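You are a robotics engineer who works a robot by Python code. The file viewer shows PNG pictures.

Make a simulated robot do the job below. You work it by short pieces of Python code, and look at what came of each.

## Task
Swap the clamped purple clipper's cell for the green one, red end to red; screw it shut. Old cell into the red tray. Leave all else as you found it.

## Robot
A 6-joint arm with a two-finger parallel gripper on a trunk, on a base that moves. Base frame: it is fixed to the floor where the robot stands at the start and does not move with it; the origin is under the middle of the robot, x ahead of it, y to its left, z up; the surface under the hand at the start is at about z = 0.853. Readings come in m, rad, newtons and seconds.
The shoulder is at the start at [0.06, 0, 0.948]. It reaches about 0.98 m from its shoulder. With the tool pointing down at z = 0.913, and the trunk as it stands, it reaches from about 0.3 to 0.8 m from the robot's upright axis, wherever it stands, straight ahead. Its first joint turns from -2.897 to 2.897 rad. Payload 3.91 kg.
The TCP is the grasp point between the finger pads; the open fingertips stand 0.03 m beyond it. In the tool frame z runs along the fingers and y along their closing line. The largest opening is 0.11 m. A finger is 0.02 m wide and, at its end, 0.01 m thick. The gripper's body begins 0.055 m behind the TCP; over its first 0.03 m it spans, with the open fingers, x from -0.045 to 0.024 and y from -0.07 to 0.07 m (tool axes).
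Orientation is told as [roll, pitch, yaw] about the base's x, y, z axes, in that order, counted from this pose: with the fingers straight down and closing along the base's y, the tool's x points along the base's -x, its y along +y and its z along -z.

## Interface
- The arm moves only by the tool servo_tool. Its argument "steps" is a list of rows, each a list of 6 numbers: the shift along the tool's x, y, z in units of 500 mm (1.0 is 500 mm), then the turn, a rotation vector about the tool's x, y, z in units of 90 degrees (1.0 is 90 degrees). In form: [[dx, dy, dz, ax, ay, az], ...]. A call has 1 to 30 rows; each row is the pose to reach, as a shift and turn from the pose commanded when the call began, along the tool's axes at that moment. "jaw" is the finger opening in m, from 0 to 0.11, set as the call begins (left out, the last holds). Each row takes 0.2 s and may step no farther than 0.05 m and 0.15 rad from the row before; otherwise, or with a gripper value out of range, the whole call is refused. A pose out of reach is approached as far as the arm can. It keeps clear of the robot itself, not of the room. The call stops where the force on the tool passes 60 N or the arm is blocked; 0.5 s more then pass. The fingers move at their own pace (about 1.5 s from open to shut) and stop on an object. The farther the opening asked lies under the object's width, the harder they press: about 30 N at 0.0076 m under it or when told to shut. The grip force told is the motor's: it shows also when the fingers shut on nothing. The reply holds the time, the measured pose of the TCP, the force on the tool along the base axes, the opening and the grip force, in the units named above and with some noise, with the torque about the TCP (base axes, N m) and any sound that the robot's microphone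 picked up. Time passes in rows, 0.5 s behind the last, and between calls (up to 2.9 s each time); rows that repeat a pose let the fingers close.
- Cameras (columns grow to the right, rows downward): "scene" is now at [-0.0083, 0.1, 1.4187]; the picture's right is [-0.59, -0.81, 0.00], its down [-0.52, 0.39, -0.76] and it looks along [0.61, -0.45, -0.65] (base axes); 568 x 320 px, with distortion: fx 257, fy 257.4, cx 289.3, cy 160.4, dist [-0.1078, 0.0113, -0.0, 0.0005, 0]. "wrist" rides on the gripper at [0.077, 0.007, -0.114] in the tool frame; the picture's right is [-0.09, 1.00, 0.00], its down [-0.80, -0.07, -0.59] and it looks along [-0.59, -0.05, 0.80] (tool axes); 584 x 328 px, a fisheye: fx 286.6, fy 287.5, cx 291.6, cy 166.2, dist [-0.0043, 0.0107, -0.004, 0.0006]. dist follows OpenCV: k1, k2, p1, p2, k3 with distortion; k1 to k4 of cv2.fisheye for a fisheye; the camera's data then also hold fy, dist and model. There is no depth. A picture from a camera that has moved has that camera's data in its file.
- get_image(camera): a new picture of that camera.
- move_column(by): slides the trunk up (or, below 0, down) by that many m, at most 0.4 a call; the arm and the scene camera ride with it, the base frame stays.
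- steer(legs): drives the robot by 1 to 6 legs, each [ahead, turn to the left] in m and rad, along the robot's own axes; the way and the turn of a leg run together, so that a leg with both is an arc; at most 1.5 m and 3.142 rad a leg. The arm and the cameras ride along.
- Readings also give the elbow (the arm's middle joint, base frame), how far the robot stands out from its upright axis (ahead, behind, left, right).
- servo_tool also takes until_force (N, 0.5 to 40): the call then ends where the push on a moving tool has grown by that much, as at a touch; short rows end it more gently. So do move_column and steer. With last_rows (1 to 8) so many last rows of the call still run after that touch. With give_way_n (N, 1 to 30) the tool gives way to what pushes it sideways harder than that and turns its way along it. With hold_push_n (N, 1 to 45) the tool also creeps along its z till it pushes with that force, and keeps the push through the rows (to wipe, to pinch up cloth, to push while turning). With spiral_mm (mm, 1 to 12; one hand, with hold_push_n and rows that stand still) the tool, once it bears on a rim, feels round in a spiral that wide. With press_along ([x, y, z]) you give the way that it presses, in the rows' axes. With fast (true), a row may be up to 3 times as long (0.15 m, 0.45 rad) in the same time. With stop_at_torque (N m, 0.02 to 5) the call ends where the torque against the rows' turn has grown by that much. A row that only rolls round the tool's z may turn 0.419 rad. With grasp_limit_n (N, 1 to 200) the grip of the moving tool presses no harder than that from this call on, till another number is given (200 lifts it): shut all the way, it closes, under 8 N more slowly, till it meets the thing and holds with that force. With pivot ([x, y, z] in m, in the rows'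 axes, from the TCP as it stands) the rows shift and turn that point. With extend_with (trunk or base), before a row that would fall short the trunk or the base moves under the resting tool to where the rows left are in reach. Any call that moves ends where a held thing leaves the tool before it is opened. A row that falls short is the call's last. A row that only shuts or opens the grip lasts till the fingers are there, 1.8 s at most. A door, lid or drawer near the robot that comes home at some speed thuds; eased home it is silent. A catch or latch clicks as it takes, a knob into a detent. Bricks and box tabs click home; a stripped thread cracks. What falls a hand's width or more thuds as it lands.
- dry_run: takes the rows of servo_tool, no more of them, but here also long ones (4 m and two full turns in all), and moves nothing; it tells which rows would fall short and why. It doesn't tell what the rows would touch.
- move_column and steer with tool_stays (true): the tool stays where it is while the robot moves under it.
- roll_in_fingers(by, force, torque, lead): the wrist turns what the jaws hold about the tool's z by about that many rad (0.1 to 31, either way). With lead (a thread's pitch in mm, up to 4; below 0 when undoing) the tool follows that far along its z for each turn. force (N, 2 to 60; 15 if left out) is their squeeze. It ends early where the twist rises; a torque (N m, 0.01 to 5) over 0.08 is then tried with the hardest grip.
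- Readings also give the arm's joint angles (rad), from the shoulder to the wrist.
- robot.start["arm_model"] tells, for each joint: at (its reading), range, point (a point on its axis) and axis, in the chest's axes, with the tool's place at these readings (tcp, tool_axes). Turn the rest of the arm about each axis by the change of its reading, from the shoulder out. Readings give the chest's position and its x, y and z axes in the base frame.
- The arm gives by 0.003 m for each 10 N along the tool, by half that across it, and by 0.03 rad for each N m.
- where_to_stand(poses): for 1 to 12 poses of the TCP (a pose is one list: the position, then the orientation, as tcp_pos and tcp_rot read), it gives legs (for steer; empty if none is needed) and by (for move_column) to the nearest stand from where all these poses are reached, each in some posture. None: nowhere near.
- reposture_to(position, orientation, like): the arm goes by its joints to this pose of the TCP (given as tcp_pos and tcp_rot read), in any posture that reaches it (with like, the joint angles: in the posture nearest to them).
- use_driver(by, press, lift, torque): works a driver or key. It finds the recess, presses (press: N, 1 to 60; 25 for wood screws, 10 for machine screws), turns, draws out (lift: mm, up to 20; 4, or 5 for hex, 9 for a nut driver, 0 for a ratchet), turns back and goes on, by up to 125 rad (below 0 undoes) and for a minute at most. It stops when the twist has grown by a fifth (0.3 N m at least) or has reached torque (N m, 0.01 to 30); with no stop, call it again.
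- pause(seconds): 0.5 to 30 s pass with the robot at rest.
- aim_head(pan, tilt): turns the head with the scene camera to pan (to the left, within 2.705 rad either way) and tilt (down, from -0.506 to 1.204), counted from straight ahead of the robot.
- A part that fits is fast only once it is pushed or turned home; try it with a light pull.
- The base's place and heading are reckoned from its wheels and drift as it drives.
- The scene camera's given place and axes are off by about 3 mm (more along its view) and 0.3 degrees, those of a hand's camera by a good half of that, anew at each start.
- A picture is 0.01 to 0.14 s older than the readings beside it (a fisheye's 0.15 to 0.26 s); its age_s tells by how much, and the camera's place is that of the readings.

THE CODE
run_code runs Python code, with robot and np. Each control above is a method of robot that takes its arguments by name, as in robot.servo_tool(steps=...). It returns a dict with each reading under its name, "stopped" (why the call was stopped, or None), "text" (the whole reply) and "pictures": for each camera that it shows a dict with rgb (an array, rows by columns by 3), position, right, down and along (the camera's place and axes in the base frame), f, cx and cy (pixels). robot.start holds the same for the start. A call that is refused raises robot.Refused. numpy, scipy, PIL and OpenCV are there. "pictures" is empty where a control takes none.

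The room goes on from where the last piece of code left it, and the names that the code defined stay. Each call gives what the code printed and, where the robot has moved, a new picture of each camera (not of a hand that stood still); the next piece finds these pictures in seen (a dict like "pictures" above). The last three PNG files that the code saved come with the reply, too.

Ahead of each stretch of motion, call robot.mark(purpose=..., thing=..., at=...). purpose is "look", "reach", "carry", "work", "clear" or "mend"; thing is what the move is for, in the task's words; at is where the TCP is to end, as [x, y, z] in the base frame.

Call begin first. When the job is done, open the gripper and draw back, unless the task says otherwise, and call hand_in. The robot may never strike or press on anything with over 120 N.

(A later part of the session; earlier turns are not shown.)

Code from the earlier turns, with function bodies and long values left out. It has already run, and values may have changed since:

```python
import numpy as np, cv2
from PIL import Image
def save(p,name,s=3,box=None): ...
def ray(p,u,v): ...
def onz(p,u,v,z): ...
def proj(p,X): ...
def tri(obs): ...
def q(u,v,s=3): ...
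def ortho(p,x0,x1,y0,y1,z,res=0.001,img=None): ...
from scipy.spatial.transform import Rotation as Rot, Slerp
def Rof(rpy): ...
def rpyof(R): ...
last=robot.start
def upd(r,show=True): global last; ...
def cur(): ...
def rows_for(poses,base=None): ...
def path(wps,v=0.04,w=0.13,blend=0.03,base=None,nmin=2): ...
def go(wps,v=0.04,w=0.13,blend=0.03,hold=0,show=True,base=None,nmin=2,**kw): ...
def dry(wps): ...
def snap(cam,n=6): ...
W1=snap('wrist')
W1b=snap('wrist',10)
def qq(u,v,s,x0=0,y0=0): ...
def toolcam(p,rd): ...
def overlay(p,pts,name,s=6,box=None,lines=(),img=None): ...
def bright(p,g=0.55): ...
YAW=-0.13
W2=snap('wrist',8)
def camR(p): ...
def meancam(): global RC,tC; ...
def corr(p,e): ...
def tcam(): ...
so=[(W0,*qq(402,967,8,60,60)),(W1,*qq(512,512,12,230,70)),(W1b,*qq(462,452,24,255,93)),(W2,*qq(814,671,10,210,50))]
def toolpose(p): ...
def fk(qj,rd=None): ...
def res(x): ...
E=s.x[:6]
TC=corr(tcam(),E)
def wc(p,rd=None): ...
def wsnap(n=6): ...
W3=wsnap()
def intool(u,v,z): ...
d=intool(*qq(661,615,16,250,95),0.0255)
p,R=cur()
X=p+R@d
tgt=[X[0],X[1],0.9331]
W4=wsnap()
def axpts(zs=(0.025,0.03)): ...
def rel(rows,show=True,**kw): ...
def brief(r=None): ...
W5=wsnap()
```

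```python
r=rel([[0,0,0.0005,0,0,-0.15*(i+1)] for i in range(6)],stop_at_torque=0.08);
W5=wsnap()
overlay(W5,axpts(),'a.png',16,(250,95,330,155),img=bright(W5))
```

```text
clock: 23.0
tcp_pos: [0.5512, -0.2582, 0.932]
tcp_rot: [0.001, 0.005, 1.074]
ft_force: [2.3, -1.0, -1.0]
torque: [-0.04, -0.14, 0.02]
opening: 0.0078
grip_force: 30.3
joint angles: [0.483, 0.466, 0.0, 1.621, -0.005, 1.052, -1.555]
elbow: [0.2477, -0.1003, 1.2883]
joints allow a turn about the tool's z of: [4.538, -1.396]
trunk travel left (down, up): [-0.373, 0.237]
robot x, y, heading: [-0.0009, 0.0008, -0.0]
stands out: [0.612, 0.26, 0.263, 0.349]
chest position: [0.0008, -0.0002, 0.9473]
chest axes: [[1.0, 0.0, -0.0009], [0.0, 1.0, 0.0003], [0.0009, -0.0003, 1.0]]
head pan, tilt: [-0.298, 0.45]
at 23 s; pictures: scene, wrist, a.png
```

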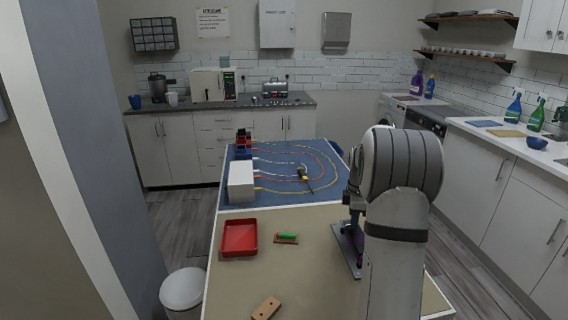

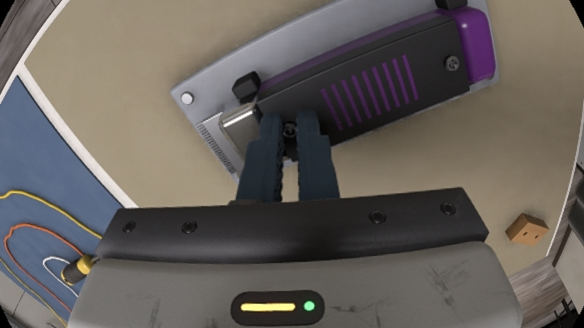

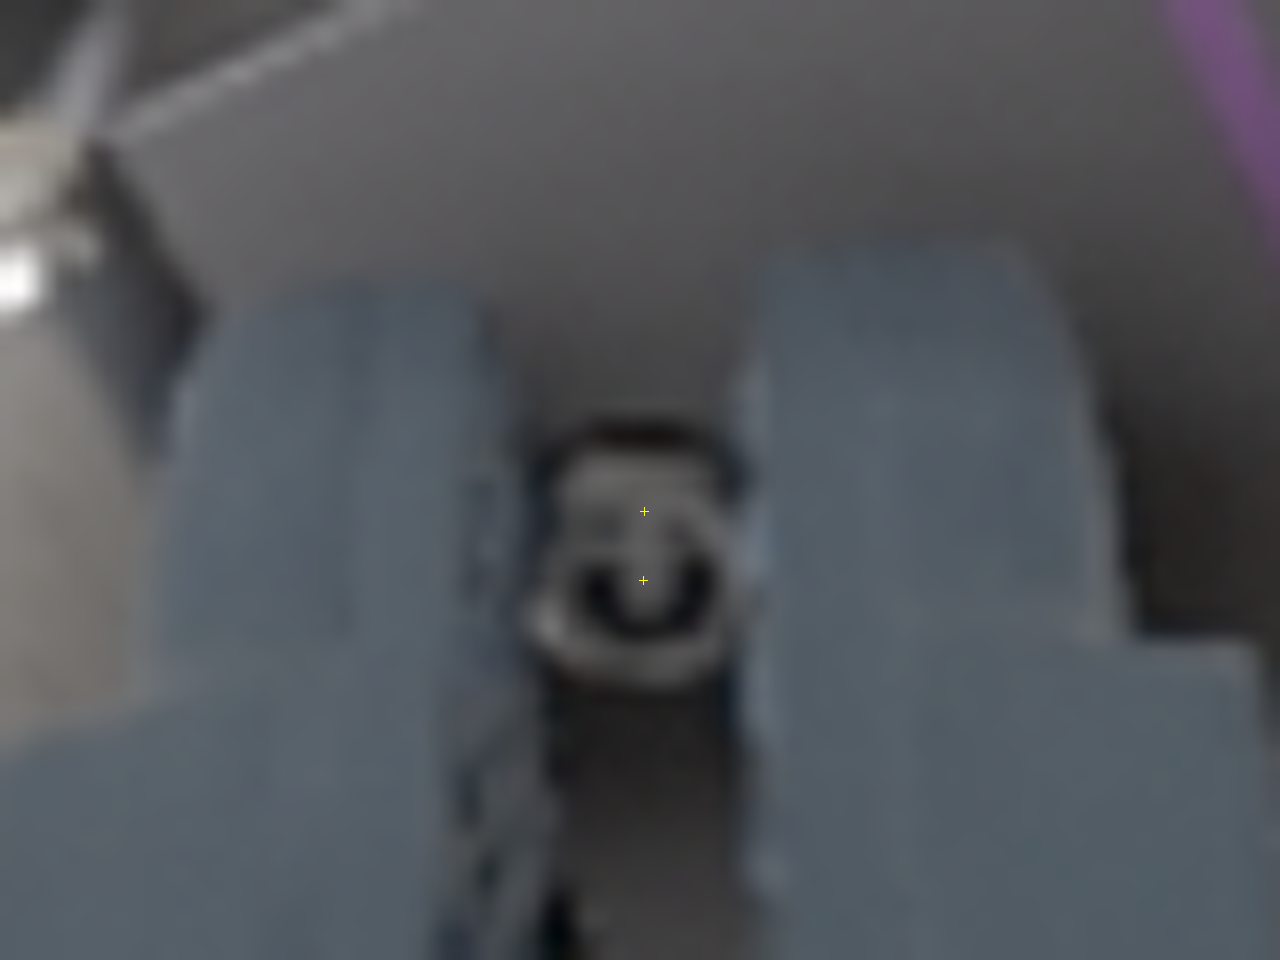

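```python
save(W5,'b.png',4,(150,0,560,260))
robot.mark(purpose='work',thing="the clipper's far screw",at=[0.551,-0.258,0.935])
r=upd(robot.roll_in_fingers(by=-19,force=15,lead=-0.8))
W6=wsnap()
overlay(W6,axpts(),'a.png',16,(250,95,330,155),img=bright(W6))
```

```text
clock: 69.3
tcp_pos: [0.5533, -0.2593, 0.9383]
tcp_rot: [0.003, 0.002, 1.23]
ft_force: [0.9, 0.5, 0.0]
mean force: [-0.99, 0.15, -2.65]
torque: [0.04, -0.02, -0.01]
opening: 0.016
grip_force: 0.0
joint angles: [0.482, 0.466, 0.0, 1.606, -0.005, 1.072, -1.71]
elbow: [0.2477, -0.1003, 1.2883]
trunk travel left (down, up): [-0.373, 0.237]
robot x, y, heading: [-0.0009, 0.0008, -0.0]
stands out: [0.614, 0.26, 0.263, 0.355]
chest position: [0.0002, 0.0001, 0.9474]
chest axes: [[1.0, 0.0, -0.0002], [0.0, 1.0, 0.0], [0.0002, 0.0, 1.0]]
head pan, tilt: [-0.298, 0.45]
fingers rolled: -19.007
strokes: 7
at 69 s; pictures: scene, wrist, b.png, a.png
```

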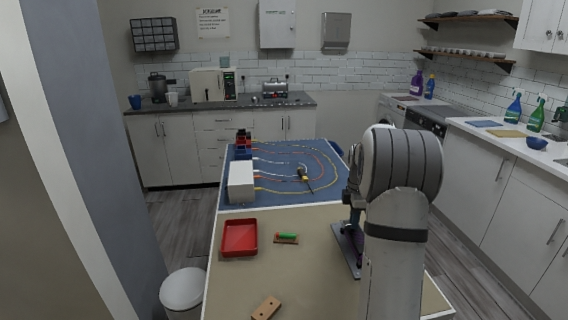

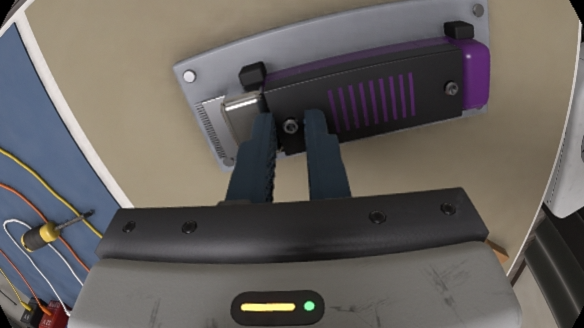

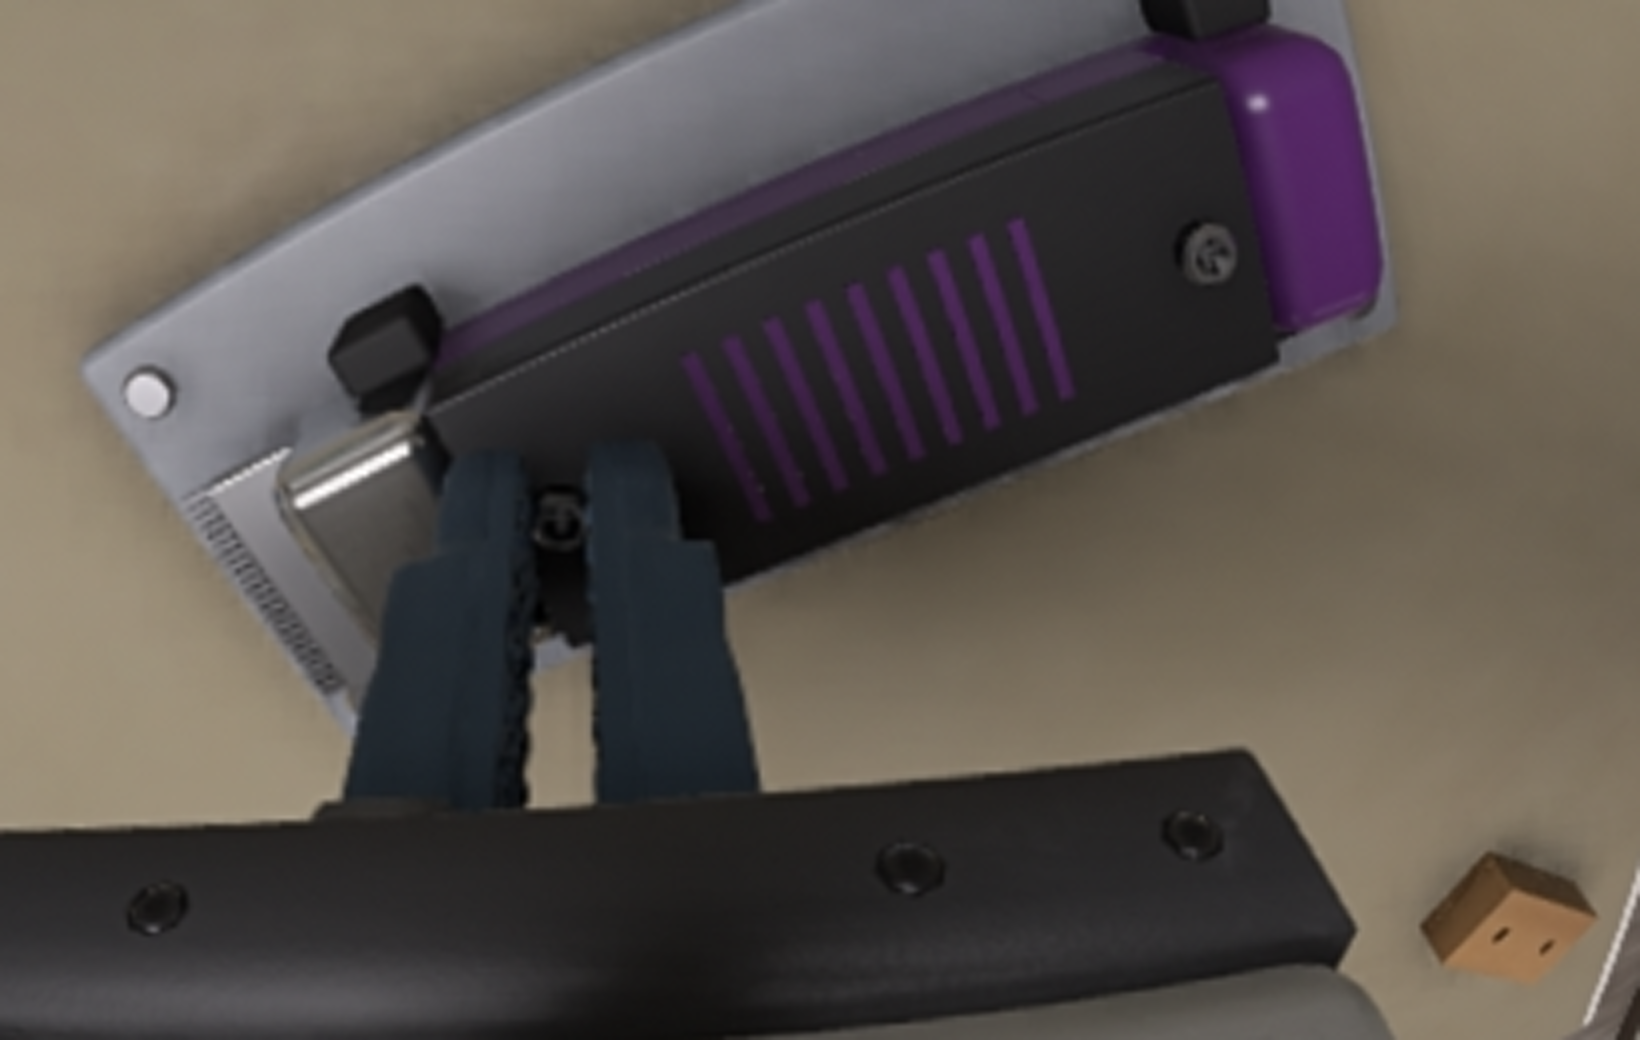

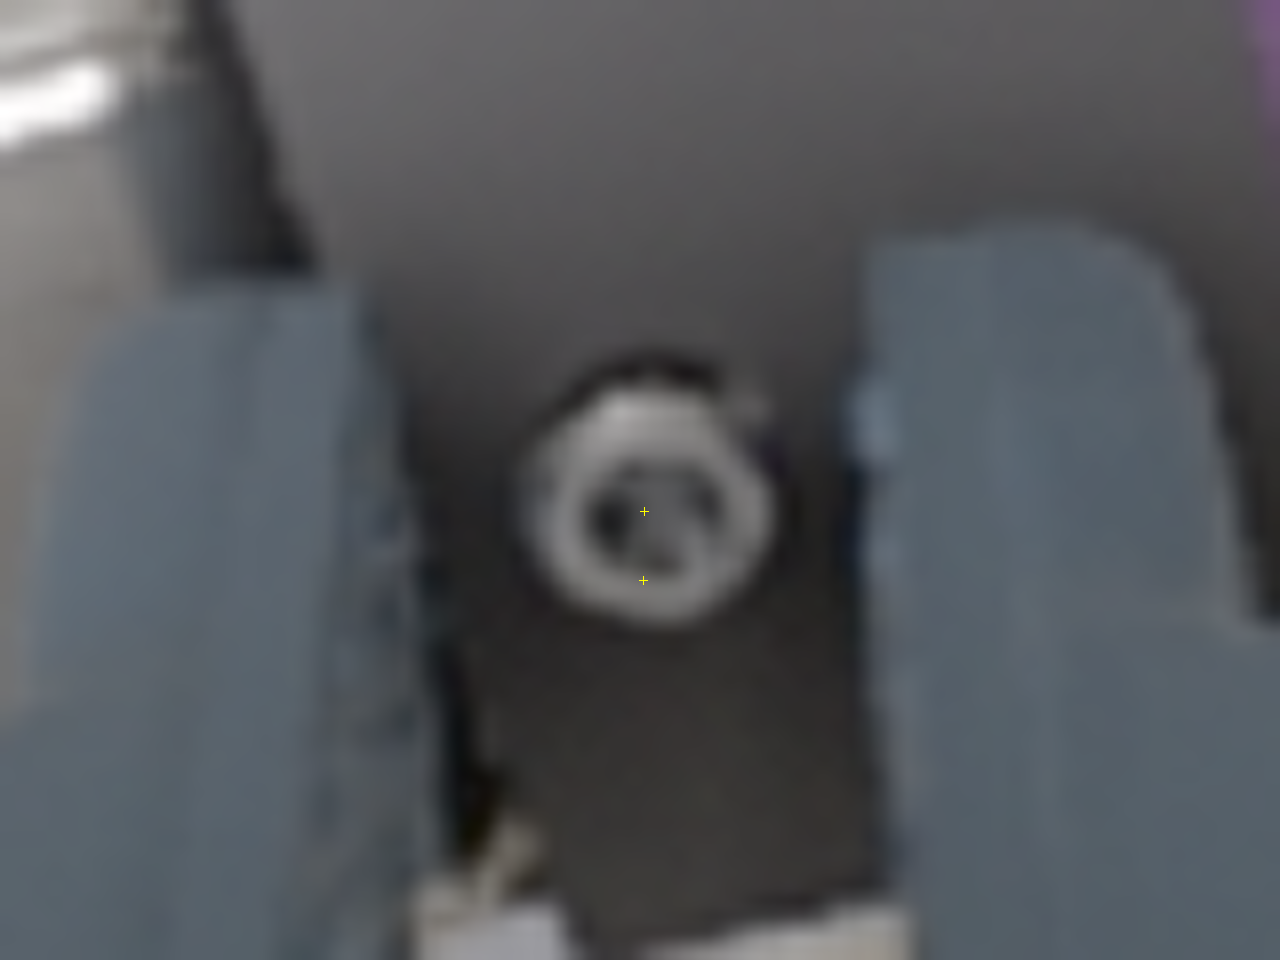

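```python
ims=[ortho(p,0.43,0.60,-0.29,-0.215,0.9023,0.00015,img=bright(p)) for p in(W3,W5,W6)]
Image.fromarray(np.hstack(ims)).save('a.png')
save(W6,'b.png',12,(0,190,110,270))
for z in (0.9068,0.9080,0.9092,0.9105):
    print(z,onz(W5,*qq(643,582,16,250,95),z),onz(W6,*qq(655,520,16,250,95),z))
```

```text
0.9068 [ 0.5512 -0.2582  0.9068] [ 0.5533 -0.2581  0.9068]
0.908 [ 0.5509 -0.2587  0.908 ] [ 0.5531 -0.2587  0.908 ]
0.9092 [ 0.5505 -0.2593  0.9092] [ 0.5528 -0.2593  0.9092]
0.9105 [ 0.5501 -0.2599  0.9105] [ 0.5525 -0.2599  0.9105]
at 69 s; pictures: a.png, b.png
```

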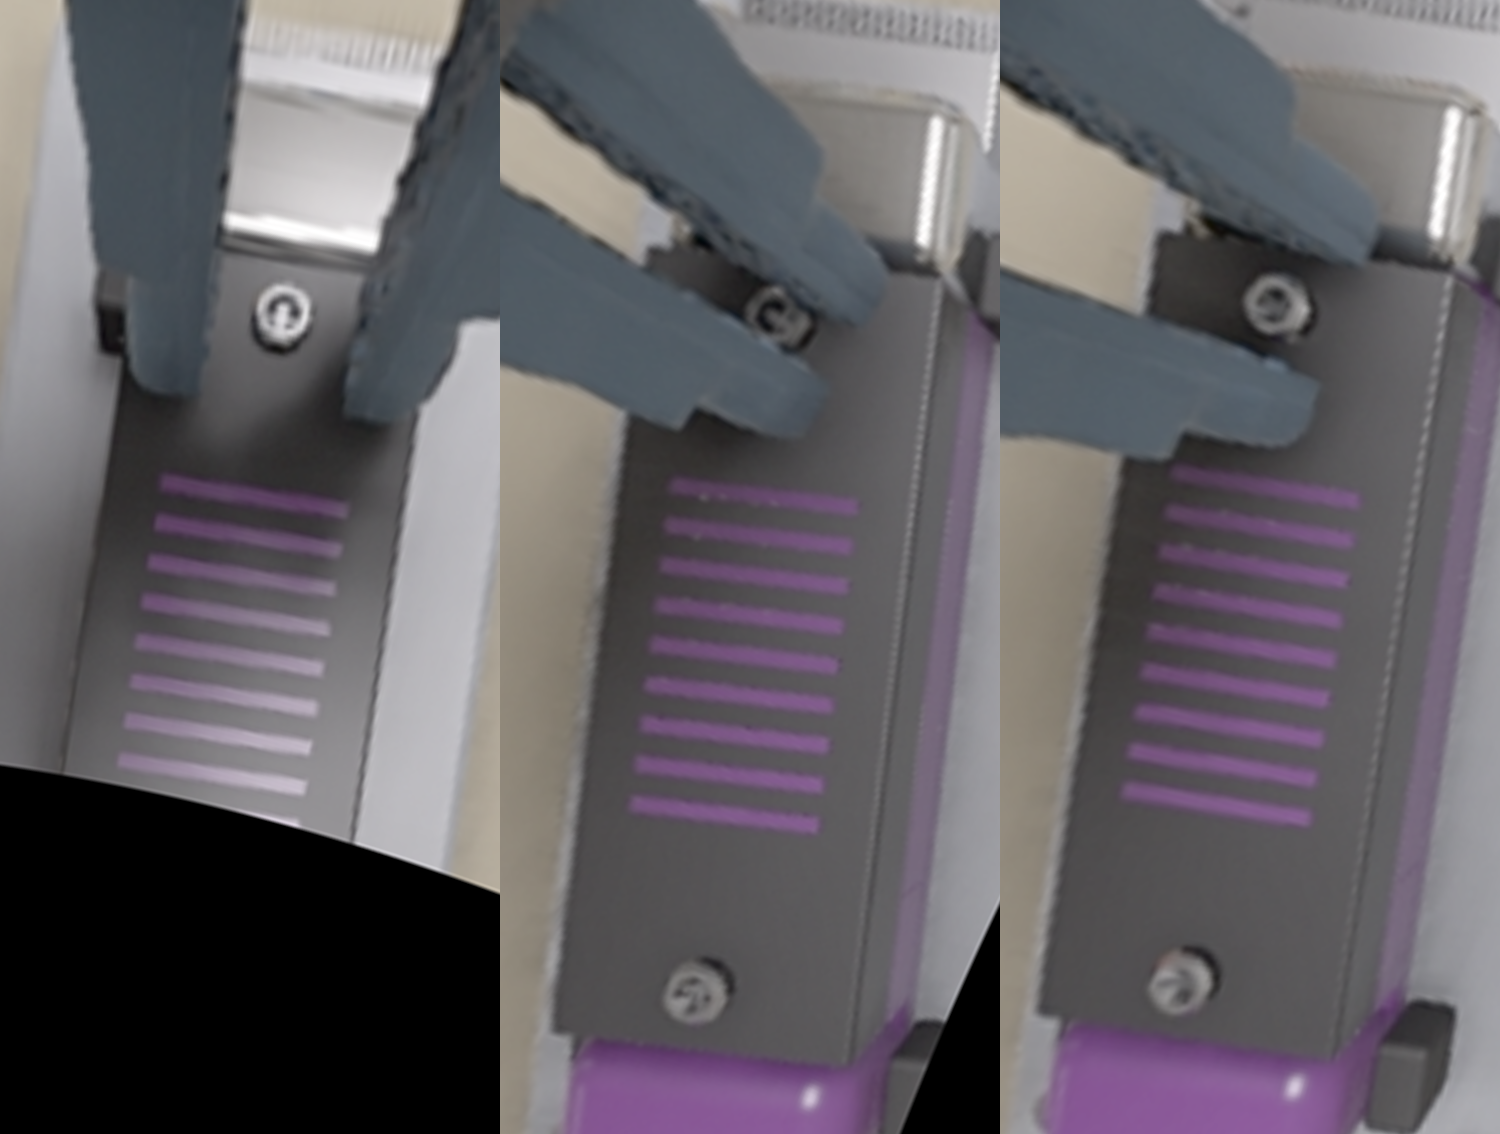

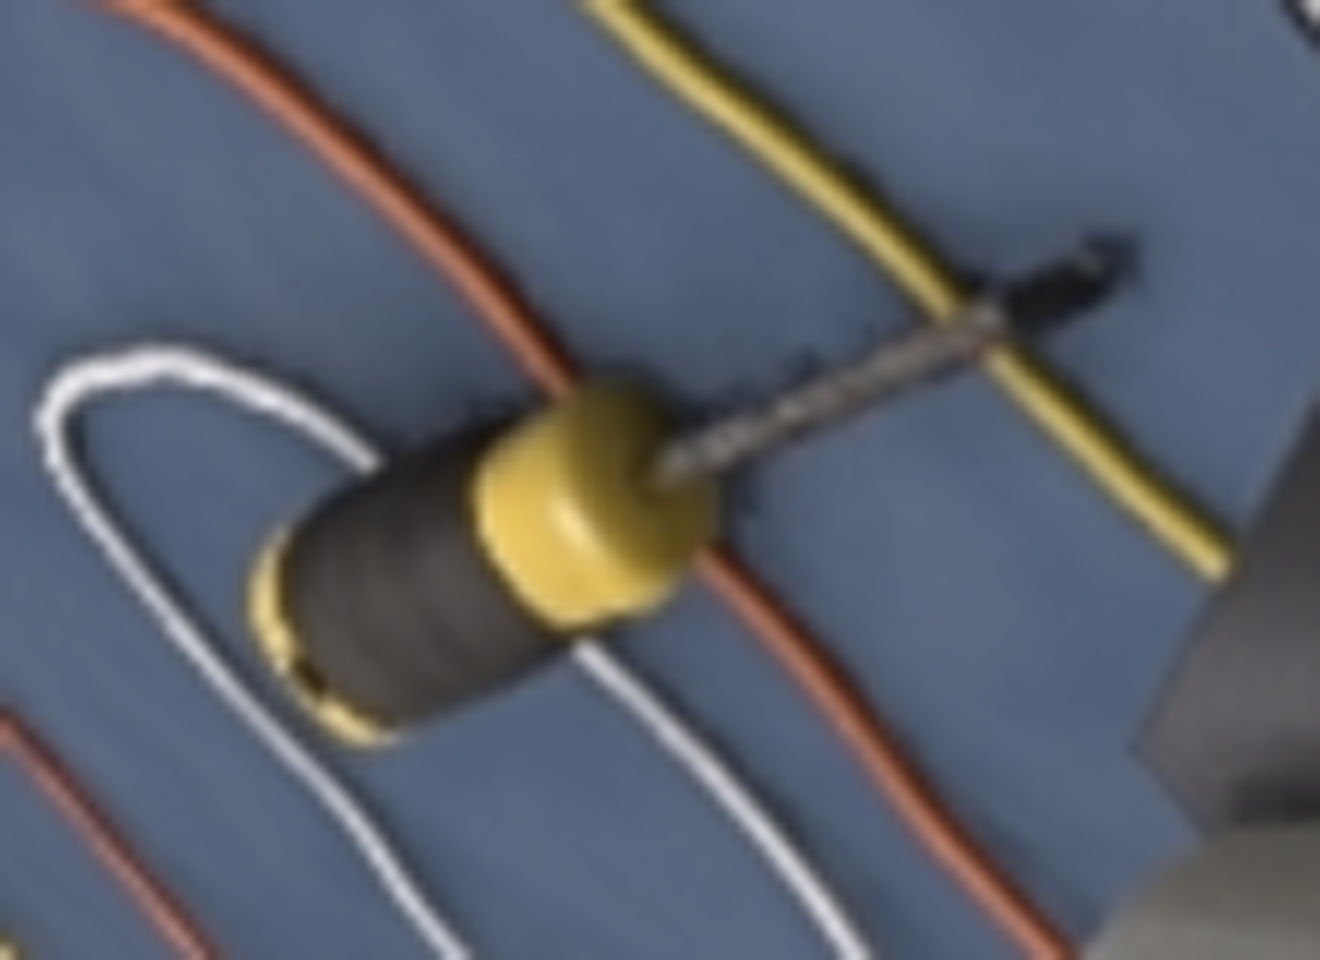

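```python
from scipy.ndimage import map_coordinates, gaussian_filter
from scipy.optimize import minimize
def purp(p):
    f=p['f32'];return (f[...,0]+f[...,2]-2*f[...,1])/(f.sum(2)+40)
def fitribs(p,x0,z=0.9026,freez=False):
    ch=purp(p);a,b=np.meshgrid(np.arange(-0.029,0.0291,0.0004),np.arange(-0.0175,0.0176,0.0004));a=a.ravel();b=b.ravel()
    sg=lambda t:1/(1+np.exp(-t/0.0003))
    T=sg(0.014-abs(b))*sum(sg(0.001-abs(a-0.006*k)) for k in range(-4,5))
    def cost(v):
        x,y,th=x0[0]+v[0]*1e-3,x0[1]+v[1]*1e-3,x0[2]+v[2]*0.03
        zz=z+(v[3]*2e-3 if freez else 0)
        P=np.stack([x+a*np.cos(th)-b*np.sin(th),y+a*np.sin(th)+b*np.cos(th),np.full(a.size,zz)],1)
        uv=proj(p,P);ok=(uv[:,1]>0)&(uv[:,0]>0)&(uv[:,0]<583)
        I=map_coordinates(ch,[uv[ok,1],uv[ok,0]],order=1)
        return -np.corrcoef(I,T[ok])[0,1]
    n=4 if freez else 3
    st=min(([i,j,0,0][:n] for i in np.arange(-7,7.1,1) for j in(-3,0,3)),key=cost)
    s=minimize(cost,st,method='Nelder-Mead',options=dict(initial_simplex=np.vstack([st,st+np.eye(n)*0.6]),xatol=0.01,fatol=1e-5))
    v=s.x;return np.array([x0[0]+v[0]*1e-3,x0[1]+v[1]*1e-3,x0[2]+v[2]*0.03,z+(v[3]*2e-3 if freez else 0),-s.fun])
C0=[0.502,-0.251,-0.145]
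for p in(wc(W1),wc(W1b),wc(W2),W3,W4,W5,W6): print(fitribs(p,C0),fitribs(p,C0,freez=True))
X=onz(W6,*qq(655,520,16,250,95),0.9077);print(X)
tgt=[X[0],X[1],0.9335]
robot.mark(purpose='work',thing="the clipper's far screw",at=tgt)
r=go([(tgt,[0,0,last['tcp_rot'][2]])],show=False);brief()
W7=wsnap()
overlay(W7,axpts(),'b.png',16,(250,95,330,155),img=bright(W7))
```

```text
[ 0.5021 -0.2519 -0.151   0.9026  0.8072] [ 0.502  -0.2519 -0.1511  0.9027  0.8072]
[ 0.5017 -0.2504 -0.1508  0.9026  0.8045] [ 0.5016 -0.2504 -0.1506  0.9028  0.8046]
[ 0.5014 -0.2497 -0.1534  0.9026  0.7804] [ 0.5013 -0.2497 -0.1531  0.9032  0.7812]
[ 0.5019 -0.2487 -0.1534  0.9026  0.7864] [ 0.5018 -0.2487 -0.1548  0.9031  0.7876]
[ 0.503  -0.2492 -0.1518  0.9026  0.7789] [ 0.5027 -0.2492 -0.1521  0.9036  0.7817]
[ 0.5018 -0.2518 -0.1197  0.9026  0.9462] [ 0.5018 -0.2519 -0.1201  0.9028  0.9463]
[ 0.5032 -0.2515 -0.1552  0.9026  0.9289] [ 0.5033 -0.2519 -0.1554  0.9033  0.9308]
[ 0.5531 -0.2586  0.9077]
{'clock': 70.0, 'tcp_pos': [0.5505, -0.2571, 0.934], 'tcp_rot': [0.005, 0.002, 1.23], 'ft_force': [0.1, -0.6, 0.0], 'torque': [0.02, -0.02, 0.01], 'opening': 0.016, 'grip_force': 0.0, 'stopped': None} []
at 70 s; pictures: scene, wrist, b.png
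```

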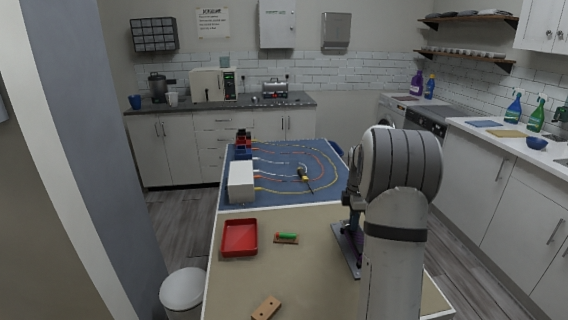

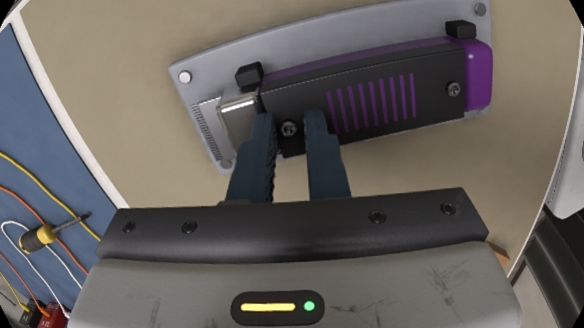

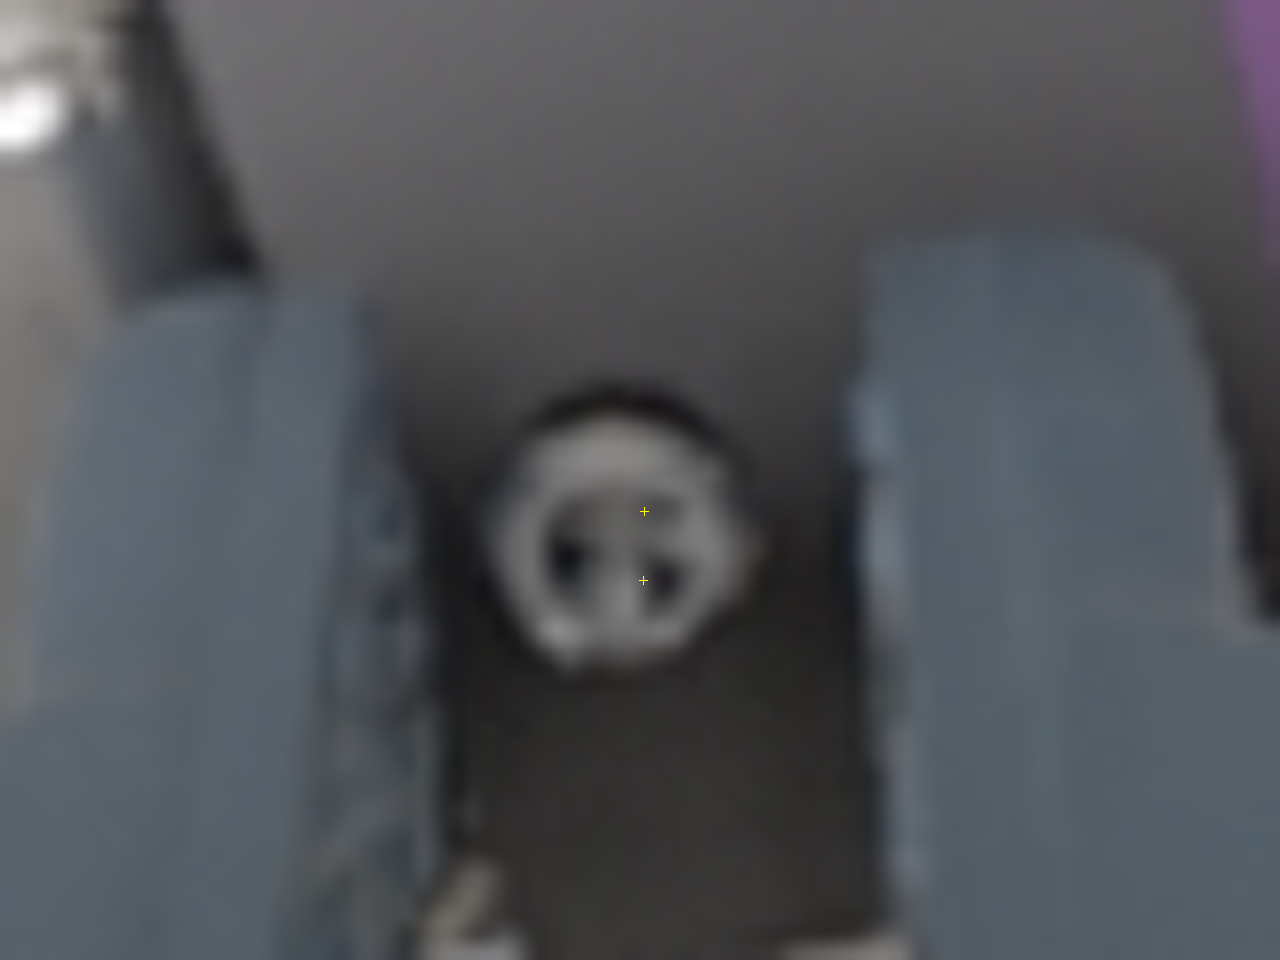

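```python
print(fitribs(W7,C0))
def relb(d,n=1,**kw):
    p,R=cur();d=R.T@np.array(d,float)
    return rel([list(d*(i+1)/n)+[0,0,0] for i in range(n)],**kw)
relb([0.0008,-0.0006,-0.0003],show=False);brief()
r=upd(robot.roll_in_fingers(by=-22,force=20,lead=-0.7))
W8=wsnap();print(fitribs(W8,C0))
overlay(W8,axpts(),'a.png',16,(250,95,330,155),img=bright(W8))
ims=[ortho(p,0.43,0.60,-0.29,-0.215,0.9023,0.00015,img=bright(p)) for p in(W7,W8)]
Image.fromarray(np.hstack(ims)).save('b.png')
```

```text
[ 0.5011 -0.2507 -0.155   0.9026  0.9324]
{'clock': 70.5, 'tcp_pos': [0.5529, -0.2565, 0.9334], 'tcp_rot': [0.005, 0.002, 1.23], 'ft_force': [0.0, 0.1, 0.0], 'torque': [-0.01, -0.05, 0.01], 'opening': 0.0159, 'grip_force': 0.0, 'stopped': None} []
clock: 99.7
tcp_pos: [0.5517, -0.2576, 0.9389]
tcp_rot: [0.008, -0.001, 2.127]
ft_force: [-0.2, 0.4, 0.5]
torque: [-0.02, -0.01, 0.0]
opening: 0.008
grip_force: 18.8
joint angles: [0.48, 0.464, 0.0, 1.606, -0.005, 1.077, -2.606]
elbow: [0.2494, -0.0963, 1.2905]
trunk travel left (down, up): [-0.373, 0.237]
robot x, y, heading: [-0.0009, 0.0008, -0.0]
stands out: [0.613, 0.26, 0.263, 0.353]
chest position: [0.0001, 0.0001, 0.9474]
chest axes: [[1.0, 0.0, -0.0001], [0.0, 1.0, 0.0], [0.0001, 0.0, 1.0]]
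head pan, tilt: [-0.298, 0.45]
fingers rolled: -13.439
strokes: 5
stopped: it has come off its thread and is still held
[ 0.5026 -0.2514 -0.1626  0.9026  0.6793]
at 100 s; pictures: scene, wrist, a.png, b.png
```

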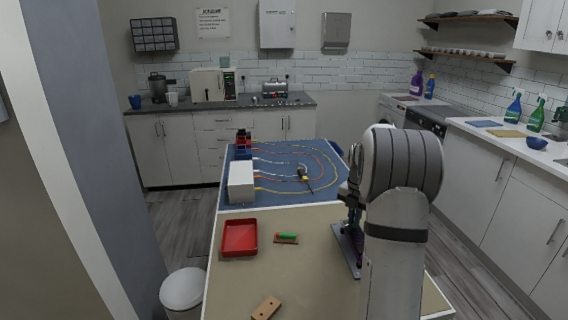

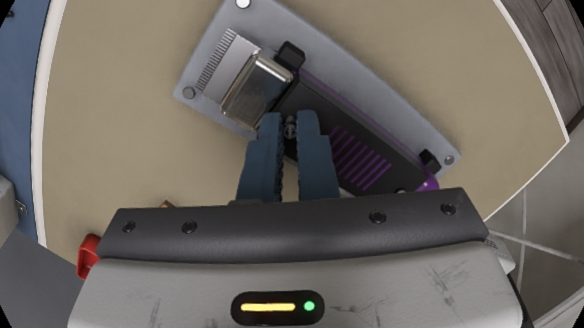

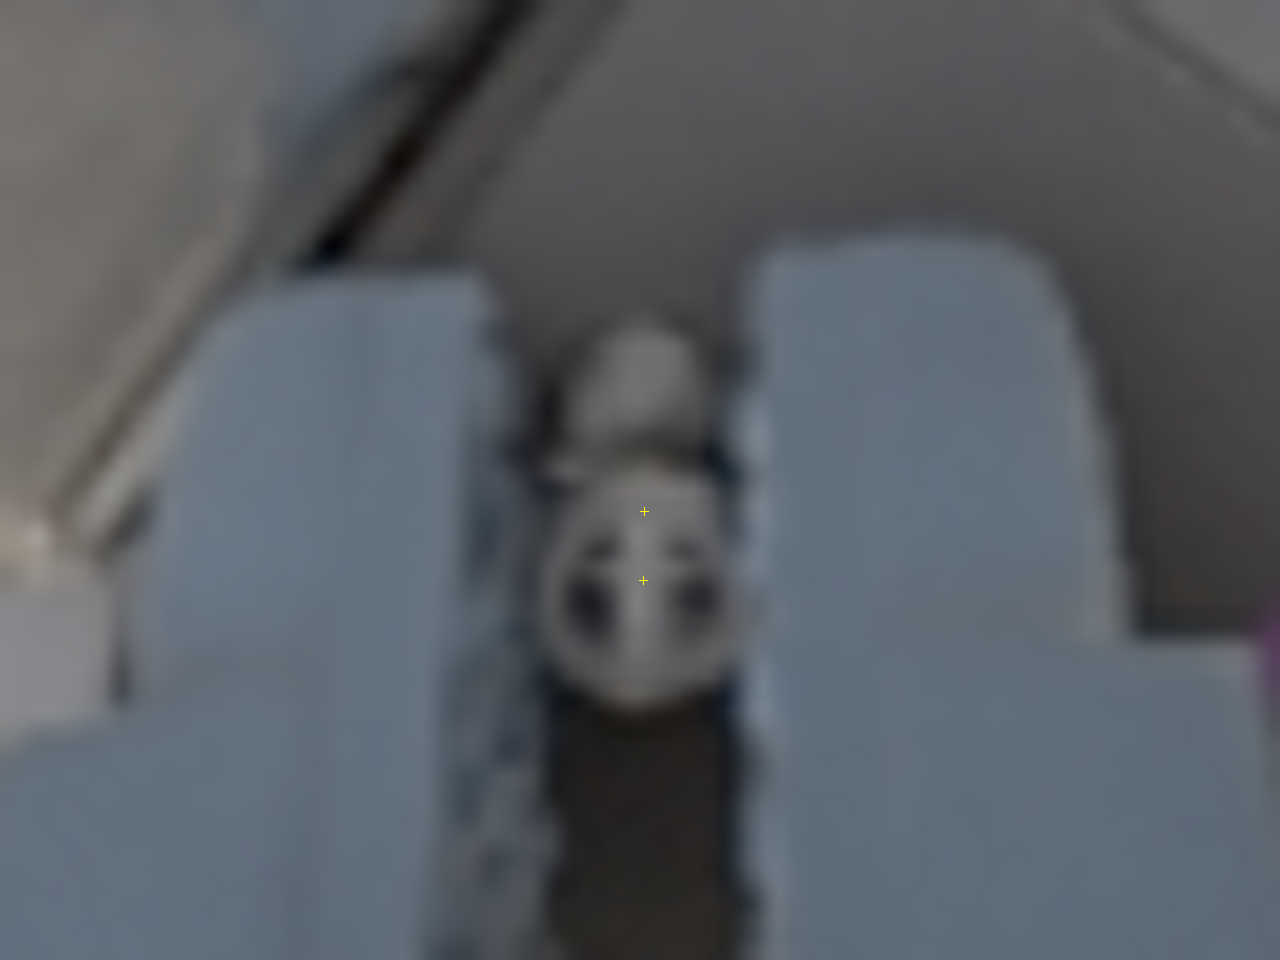

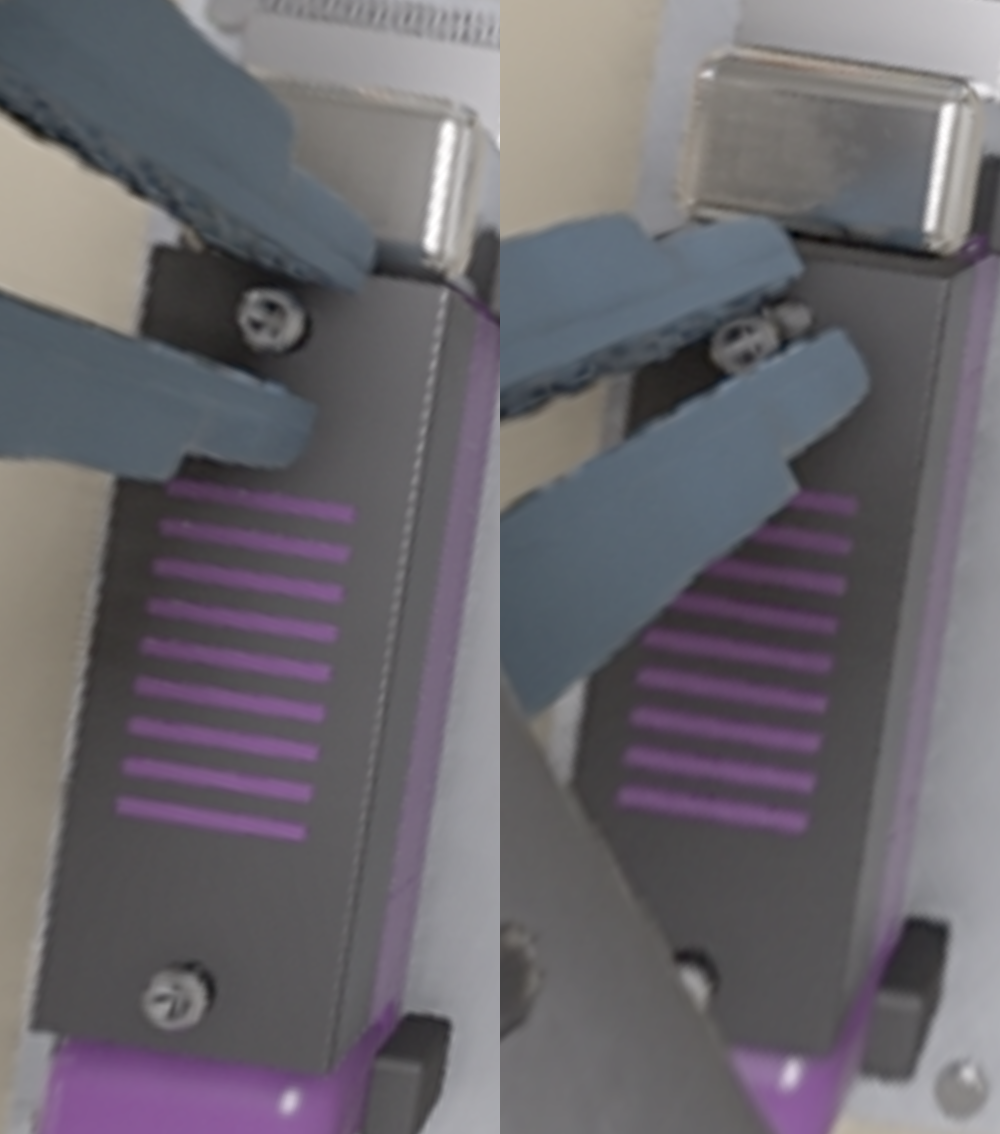

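```python
CH={'chest axes':np.eye(3),'chest position':[0.0002,-0.0004,0.948]}
Ws=[wc(W1),wc(W1b),wc(W2),W3,W4,W5,W6,W7,W8]
for p in Ws:
    f=fitribs(p,C0);rd=p['rd'];t=np.array(rd['tcp_pos']);R=Rof(rd['tcp_rot'])
    loc=R.T@(np.array([f[0],f[1],f[3]])-t)
    t2,R2=fk(rd['joint angles'],CH);t3,R3=fk(rd['joint angles'],rd)
    g=p['given'];Rg=camR(g)@camR(TC).T;tg=g['position']-Rg@TC['position']
    print(rd['clock'],'tcp',f[[0,1,3]],'fk',t2+R2@loc,'fk+chest',t3+R3@loc,'cam',tg+Rg@loc)
```

```text
2.7 tcp [ 0.5021 -0.2519  0.9026] fk [ 0.5026 -0.2512  0.903 ] fk+chest [ 0.5025 -0.2516  0.9037] cam [ 0.502  -0.251   0.9019]
13.6 tcp [ 0.5017 -0.2504  0.9026] fk [ 0.5017 -0.2503  0.9033] fk+chest [ 0.5017 -0.2508  0.9038] cam [ 0.5016 -0.2495  0.902 ]
15.2 tcp [ 0.5014 -0.2497  0.9026] fk [ 0.502  -0.2497  0.9021] fk+chest [ 0.502  -0.2502  0.9026] cam [ 0.5019 -0.2506  0.9032]
18.8 tcp [ 0.5019 -0.2487  0.9026] fk [ 0.5022 -0.2498  0.9027] fk+chest [ 0.5022 -0.2503  0.9033] cam [ 0.503  -0.2488  0.9031]
19.8 tcp [ 0.503  -0.2492  0.9026] fk [ 0.503  -0.2497  0.9031] fk+chest [ 0.5028 -0.2502  0.9037] cam [ 0.5033 -0.2492  0.904 ]
23.0 tcp [ 0.5018 -0.2518  0.9026] fk [ 0.5015 -0.2524  0.9043] fk+chest [ 0.502  -0.2522  0.9031] cam [ 0.5014 -0.2505  0.9043]
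69.3 tcp [ 0.5032 -0.2515  0.9026] fk [ 0.502  -0.2511  0.9033] fk+chest [ 0.502  -0.2506  0.9026] cam [ 0.4999 -0.2492  0.9038]
70.0 tcp [ 0.5011 -0.2507  0.9026] fk [ 0.5025 -0.2512  0.9024] fk+chest [ 0.5025 -0.2507  0.9017] cam [ 0.5016 -0.2497  0.9022]
99.7 tcp [ 0.5026 -0.2514  0.9026] fk [ 0.5026 -0.2512  0.9038] fk+chest [ 0.5025 -0.2507  0.9032] cam [ 0.5007 -0.2504  0.9037]
at 100 s; pictures: none, as the robot has not moved
```

```python
def est(rd=None):
    rd=rd or last
    ch={'chest axes':np.eye(3),'chest position':0.5*np.array(CH['chest position'])+0.5*np.array(rd['chest position'])}
    t,R=fk(rd['joint angles'],ch)
    R=Rot.from_matrix([R,Rof(rd['tcp_rot'])]).mean().as_matrix()
    return 0.75*t+0.25*np.array(rd['tcp_pos']),R
def cur(): return est()
def wc(p,rd=None):
    rd=rd or p.get('rd') or last
    t,R=est(rd);c=dict(p);c['rd']=rd;c['position']=t+R@TC['position']
    for k in('right','down','along'):c[k]=R@TC[k]
    return c
CMD=None
def sync():
    global CMD;CMD=cur()
def go(wps,v=0.04,w=0.13,blend=0.03,hold=0,pre=0,show=False,nmin=2,**kw):
    global CMD
    ps=[CMD]*pre+path(wps,v,w,blend,CMD,nmin);ps+=[ps[-1]]*hold
    assert len(ps)<=30,len(ps)
    r=upd(robot.servo_tool(steps=[[float(x) for x in r] for r in rows_for(ps,CMD)],**kw),show)
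    if r['stopped'] or 'hold_push_n' in kw or 'give_way_n' in kw:
        p=cur()[0]
        if 'until_force' in kw and 'hold_push_n' not in kw:
            P=np.array([CMD[0]]+[a for a,b in ps]);best=None
            for i in range(len(P)-1):
                d=P[i+1]-P[i];s=np.clip((p-P[i])@d/max(d@d,1e-12),0,1);x=P[i]+s*d
                if best is None or np.linalg.norm(x-p)<best[0]:best=(np.linalg.norm(x-p),x,ps[i][1])
            CMD=(best[1],best[2])
        else: sync()
    else: CMD=ps[-1]
    if not show: brief()
    print('  est',cur()[0],rpyof(cur()[1]),'cmd',CMD[0])
    return r
for p in(W6,W7):
    p=wc(p);print(proj(p,[0.4528,-0.2428,0.907]))
overlay(wc(W7),[[0.4528,-0.2428,0.9073],[0.4528,-0.2428,0.9025]],'c.png',20,(435,70,475,110),img=bright(W7))
sync();p0=CMD[0].copy();y0=rpyof(CMD[1])[2];CMD=(p0,Rof([0,0,y0]))
robot.mark(purpose='carry',thing="the clipper's far screw",at=list(p0-[0,0,0.002]))
go([(p0-[0,0,0.004],[0,0,y0])],v=0.0012,until_force=1.5)
robot.mark(purpose='clear',thing="the clipper's far screw",at=list(CMD[0]))
rel([[0]*6],False,jaw=0.02);brief()
W9=wsnap()
overlay(W9,axpts(),'a.png',16,(250,95,330,155),img=bright(W9))
```

```text
[[452.7084  89.8081]]
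[[454.7776  91.092 ]]
{'clock': 101.1, 'tcp_pos': [0.551, -0.2569, 0.9375], 'tcp_rot': [0.008, -0.001, 2.127], 'ft_force': [0.2, 0.3, -0.9], 'torque': [0.02, 0.01, 0.01], 'opening': 0.008, 'grip_force': 18.7, 'stopped': None} []
  est [ 0.552  -0.2573  0.9368] [ 0.0068 -0.0008  2.1277] cmd [ 0.5517 -0.2572  0.9356]
{'clock': 101.7, 'tcp_pos': [0.5514, -0.2571, 0.937], 'tcp_rot': [0.008, -0.001, 2.127], 'ft_force': [-0.4, -0.4, 0.3], 'mean force': [0.13, -0.21, -0.07], 'torque': [-0.03, 0.0, 0.0], 'opening': 0.02, 'grip_force': 0.0, 'stopped': None} []
at 102 s; pictures: scene, wrist, c.png, a.png
```

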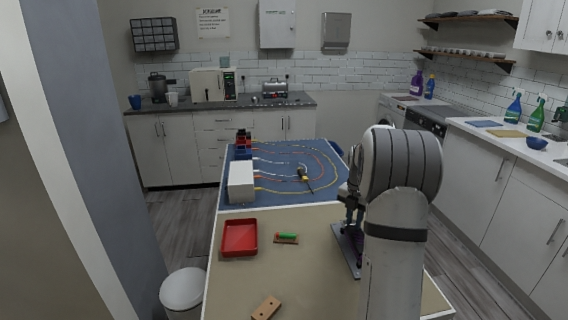

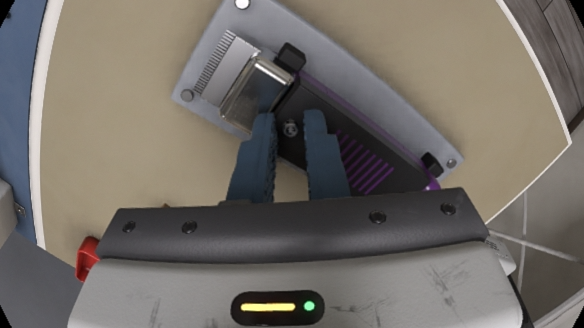

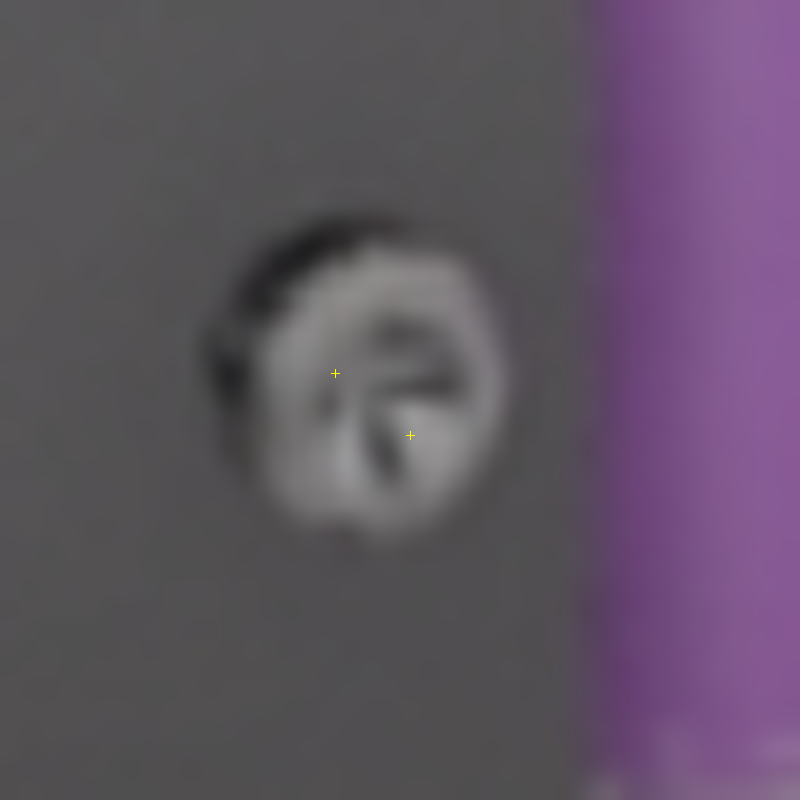

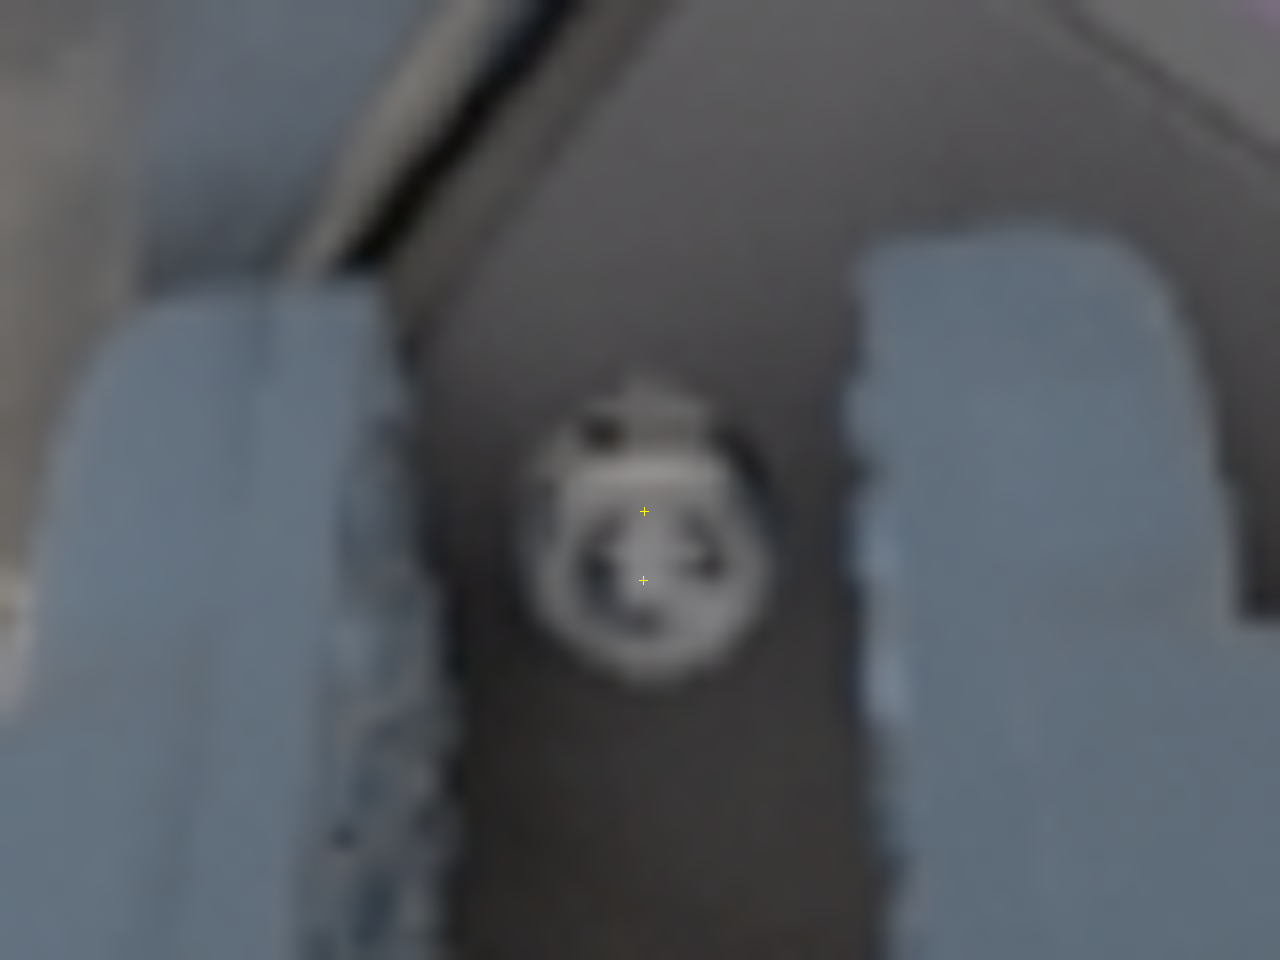

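```python
NEAR=onz(wc(W7),*qq(388,397,20,435,70),0.9071);print(NEAR)
p0=cur()[0];CMD=(p0,Rof([0.001,0,2.127]))
tgt=[NEAR[0],NEAR[1],0.943]
robot.mark(purpose='reach',thing="the clipper's near screw",at=[NEAR[0],NEAR[1],0.9335])
go([(p0+[0,0,0.02],[0,0,1.75]),([NEAR[0],NEAR[1],0.957],[0,0,-0.45]),(tgt,[0,0,-0.6])],v=0.008,w=0.14,blend=0.01,hold=1)
W10=wsnap()
overlay(W10,axpts((0.03,cur()[0][2]-0.9071)),'a.png',16,(250,85,330,145),img=bright(W10))
```

```text
[ 0.4532 -0.2441  0.9071]
{'clock': 106.6, 'tcp_pos': [0.4542, -0.2426, 0.9439], 'tcp_rot': [0.001, 0.005, -0.601], 'ft_force': [0.0, -0.3, 0.3], 'torque': [0.01, 0.02, -0.01], 'opening': 0.02, 'grip_force': 0.0, 'stopped': None} []
  est [ 0.4539 -0.2438  0.9439] [ 0.0004  0.0041 -0.6   ] cmd [ 0.4532 -0.2441  0.943 ]
at 107 s; pictures: scene, wrist, a.png
```

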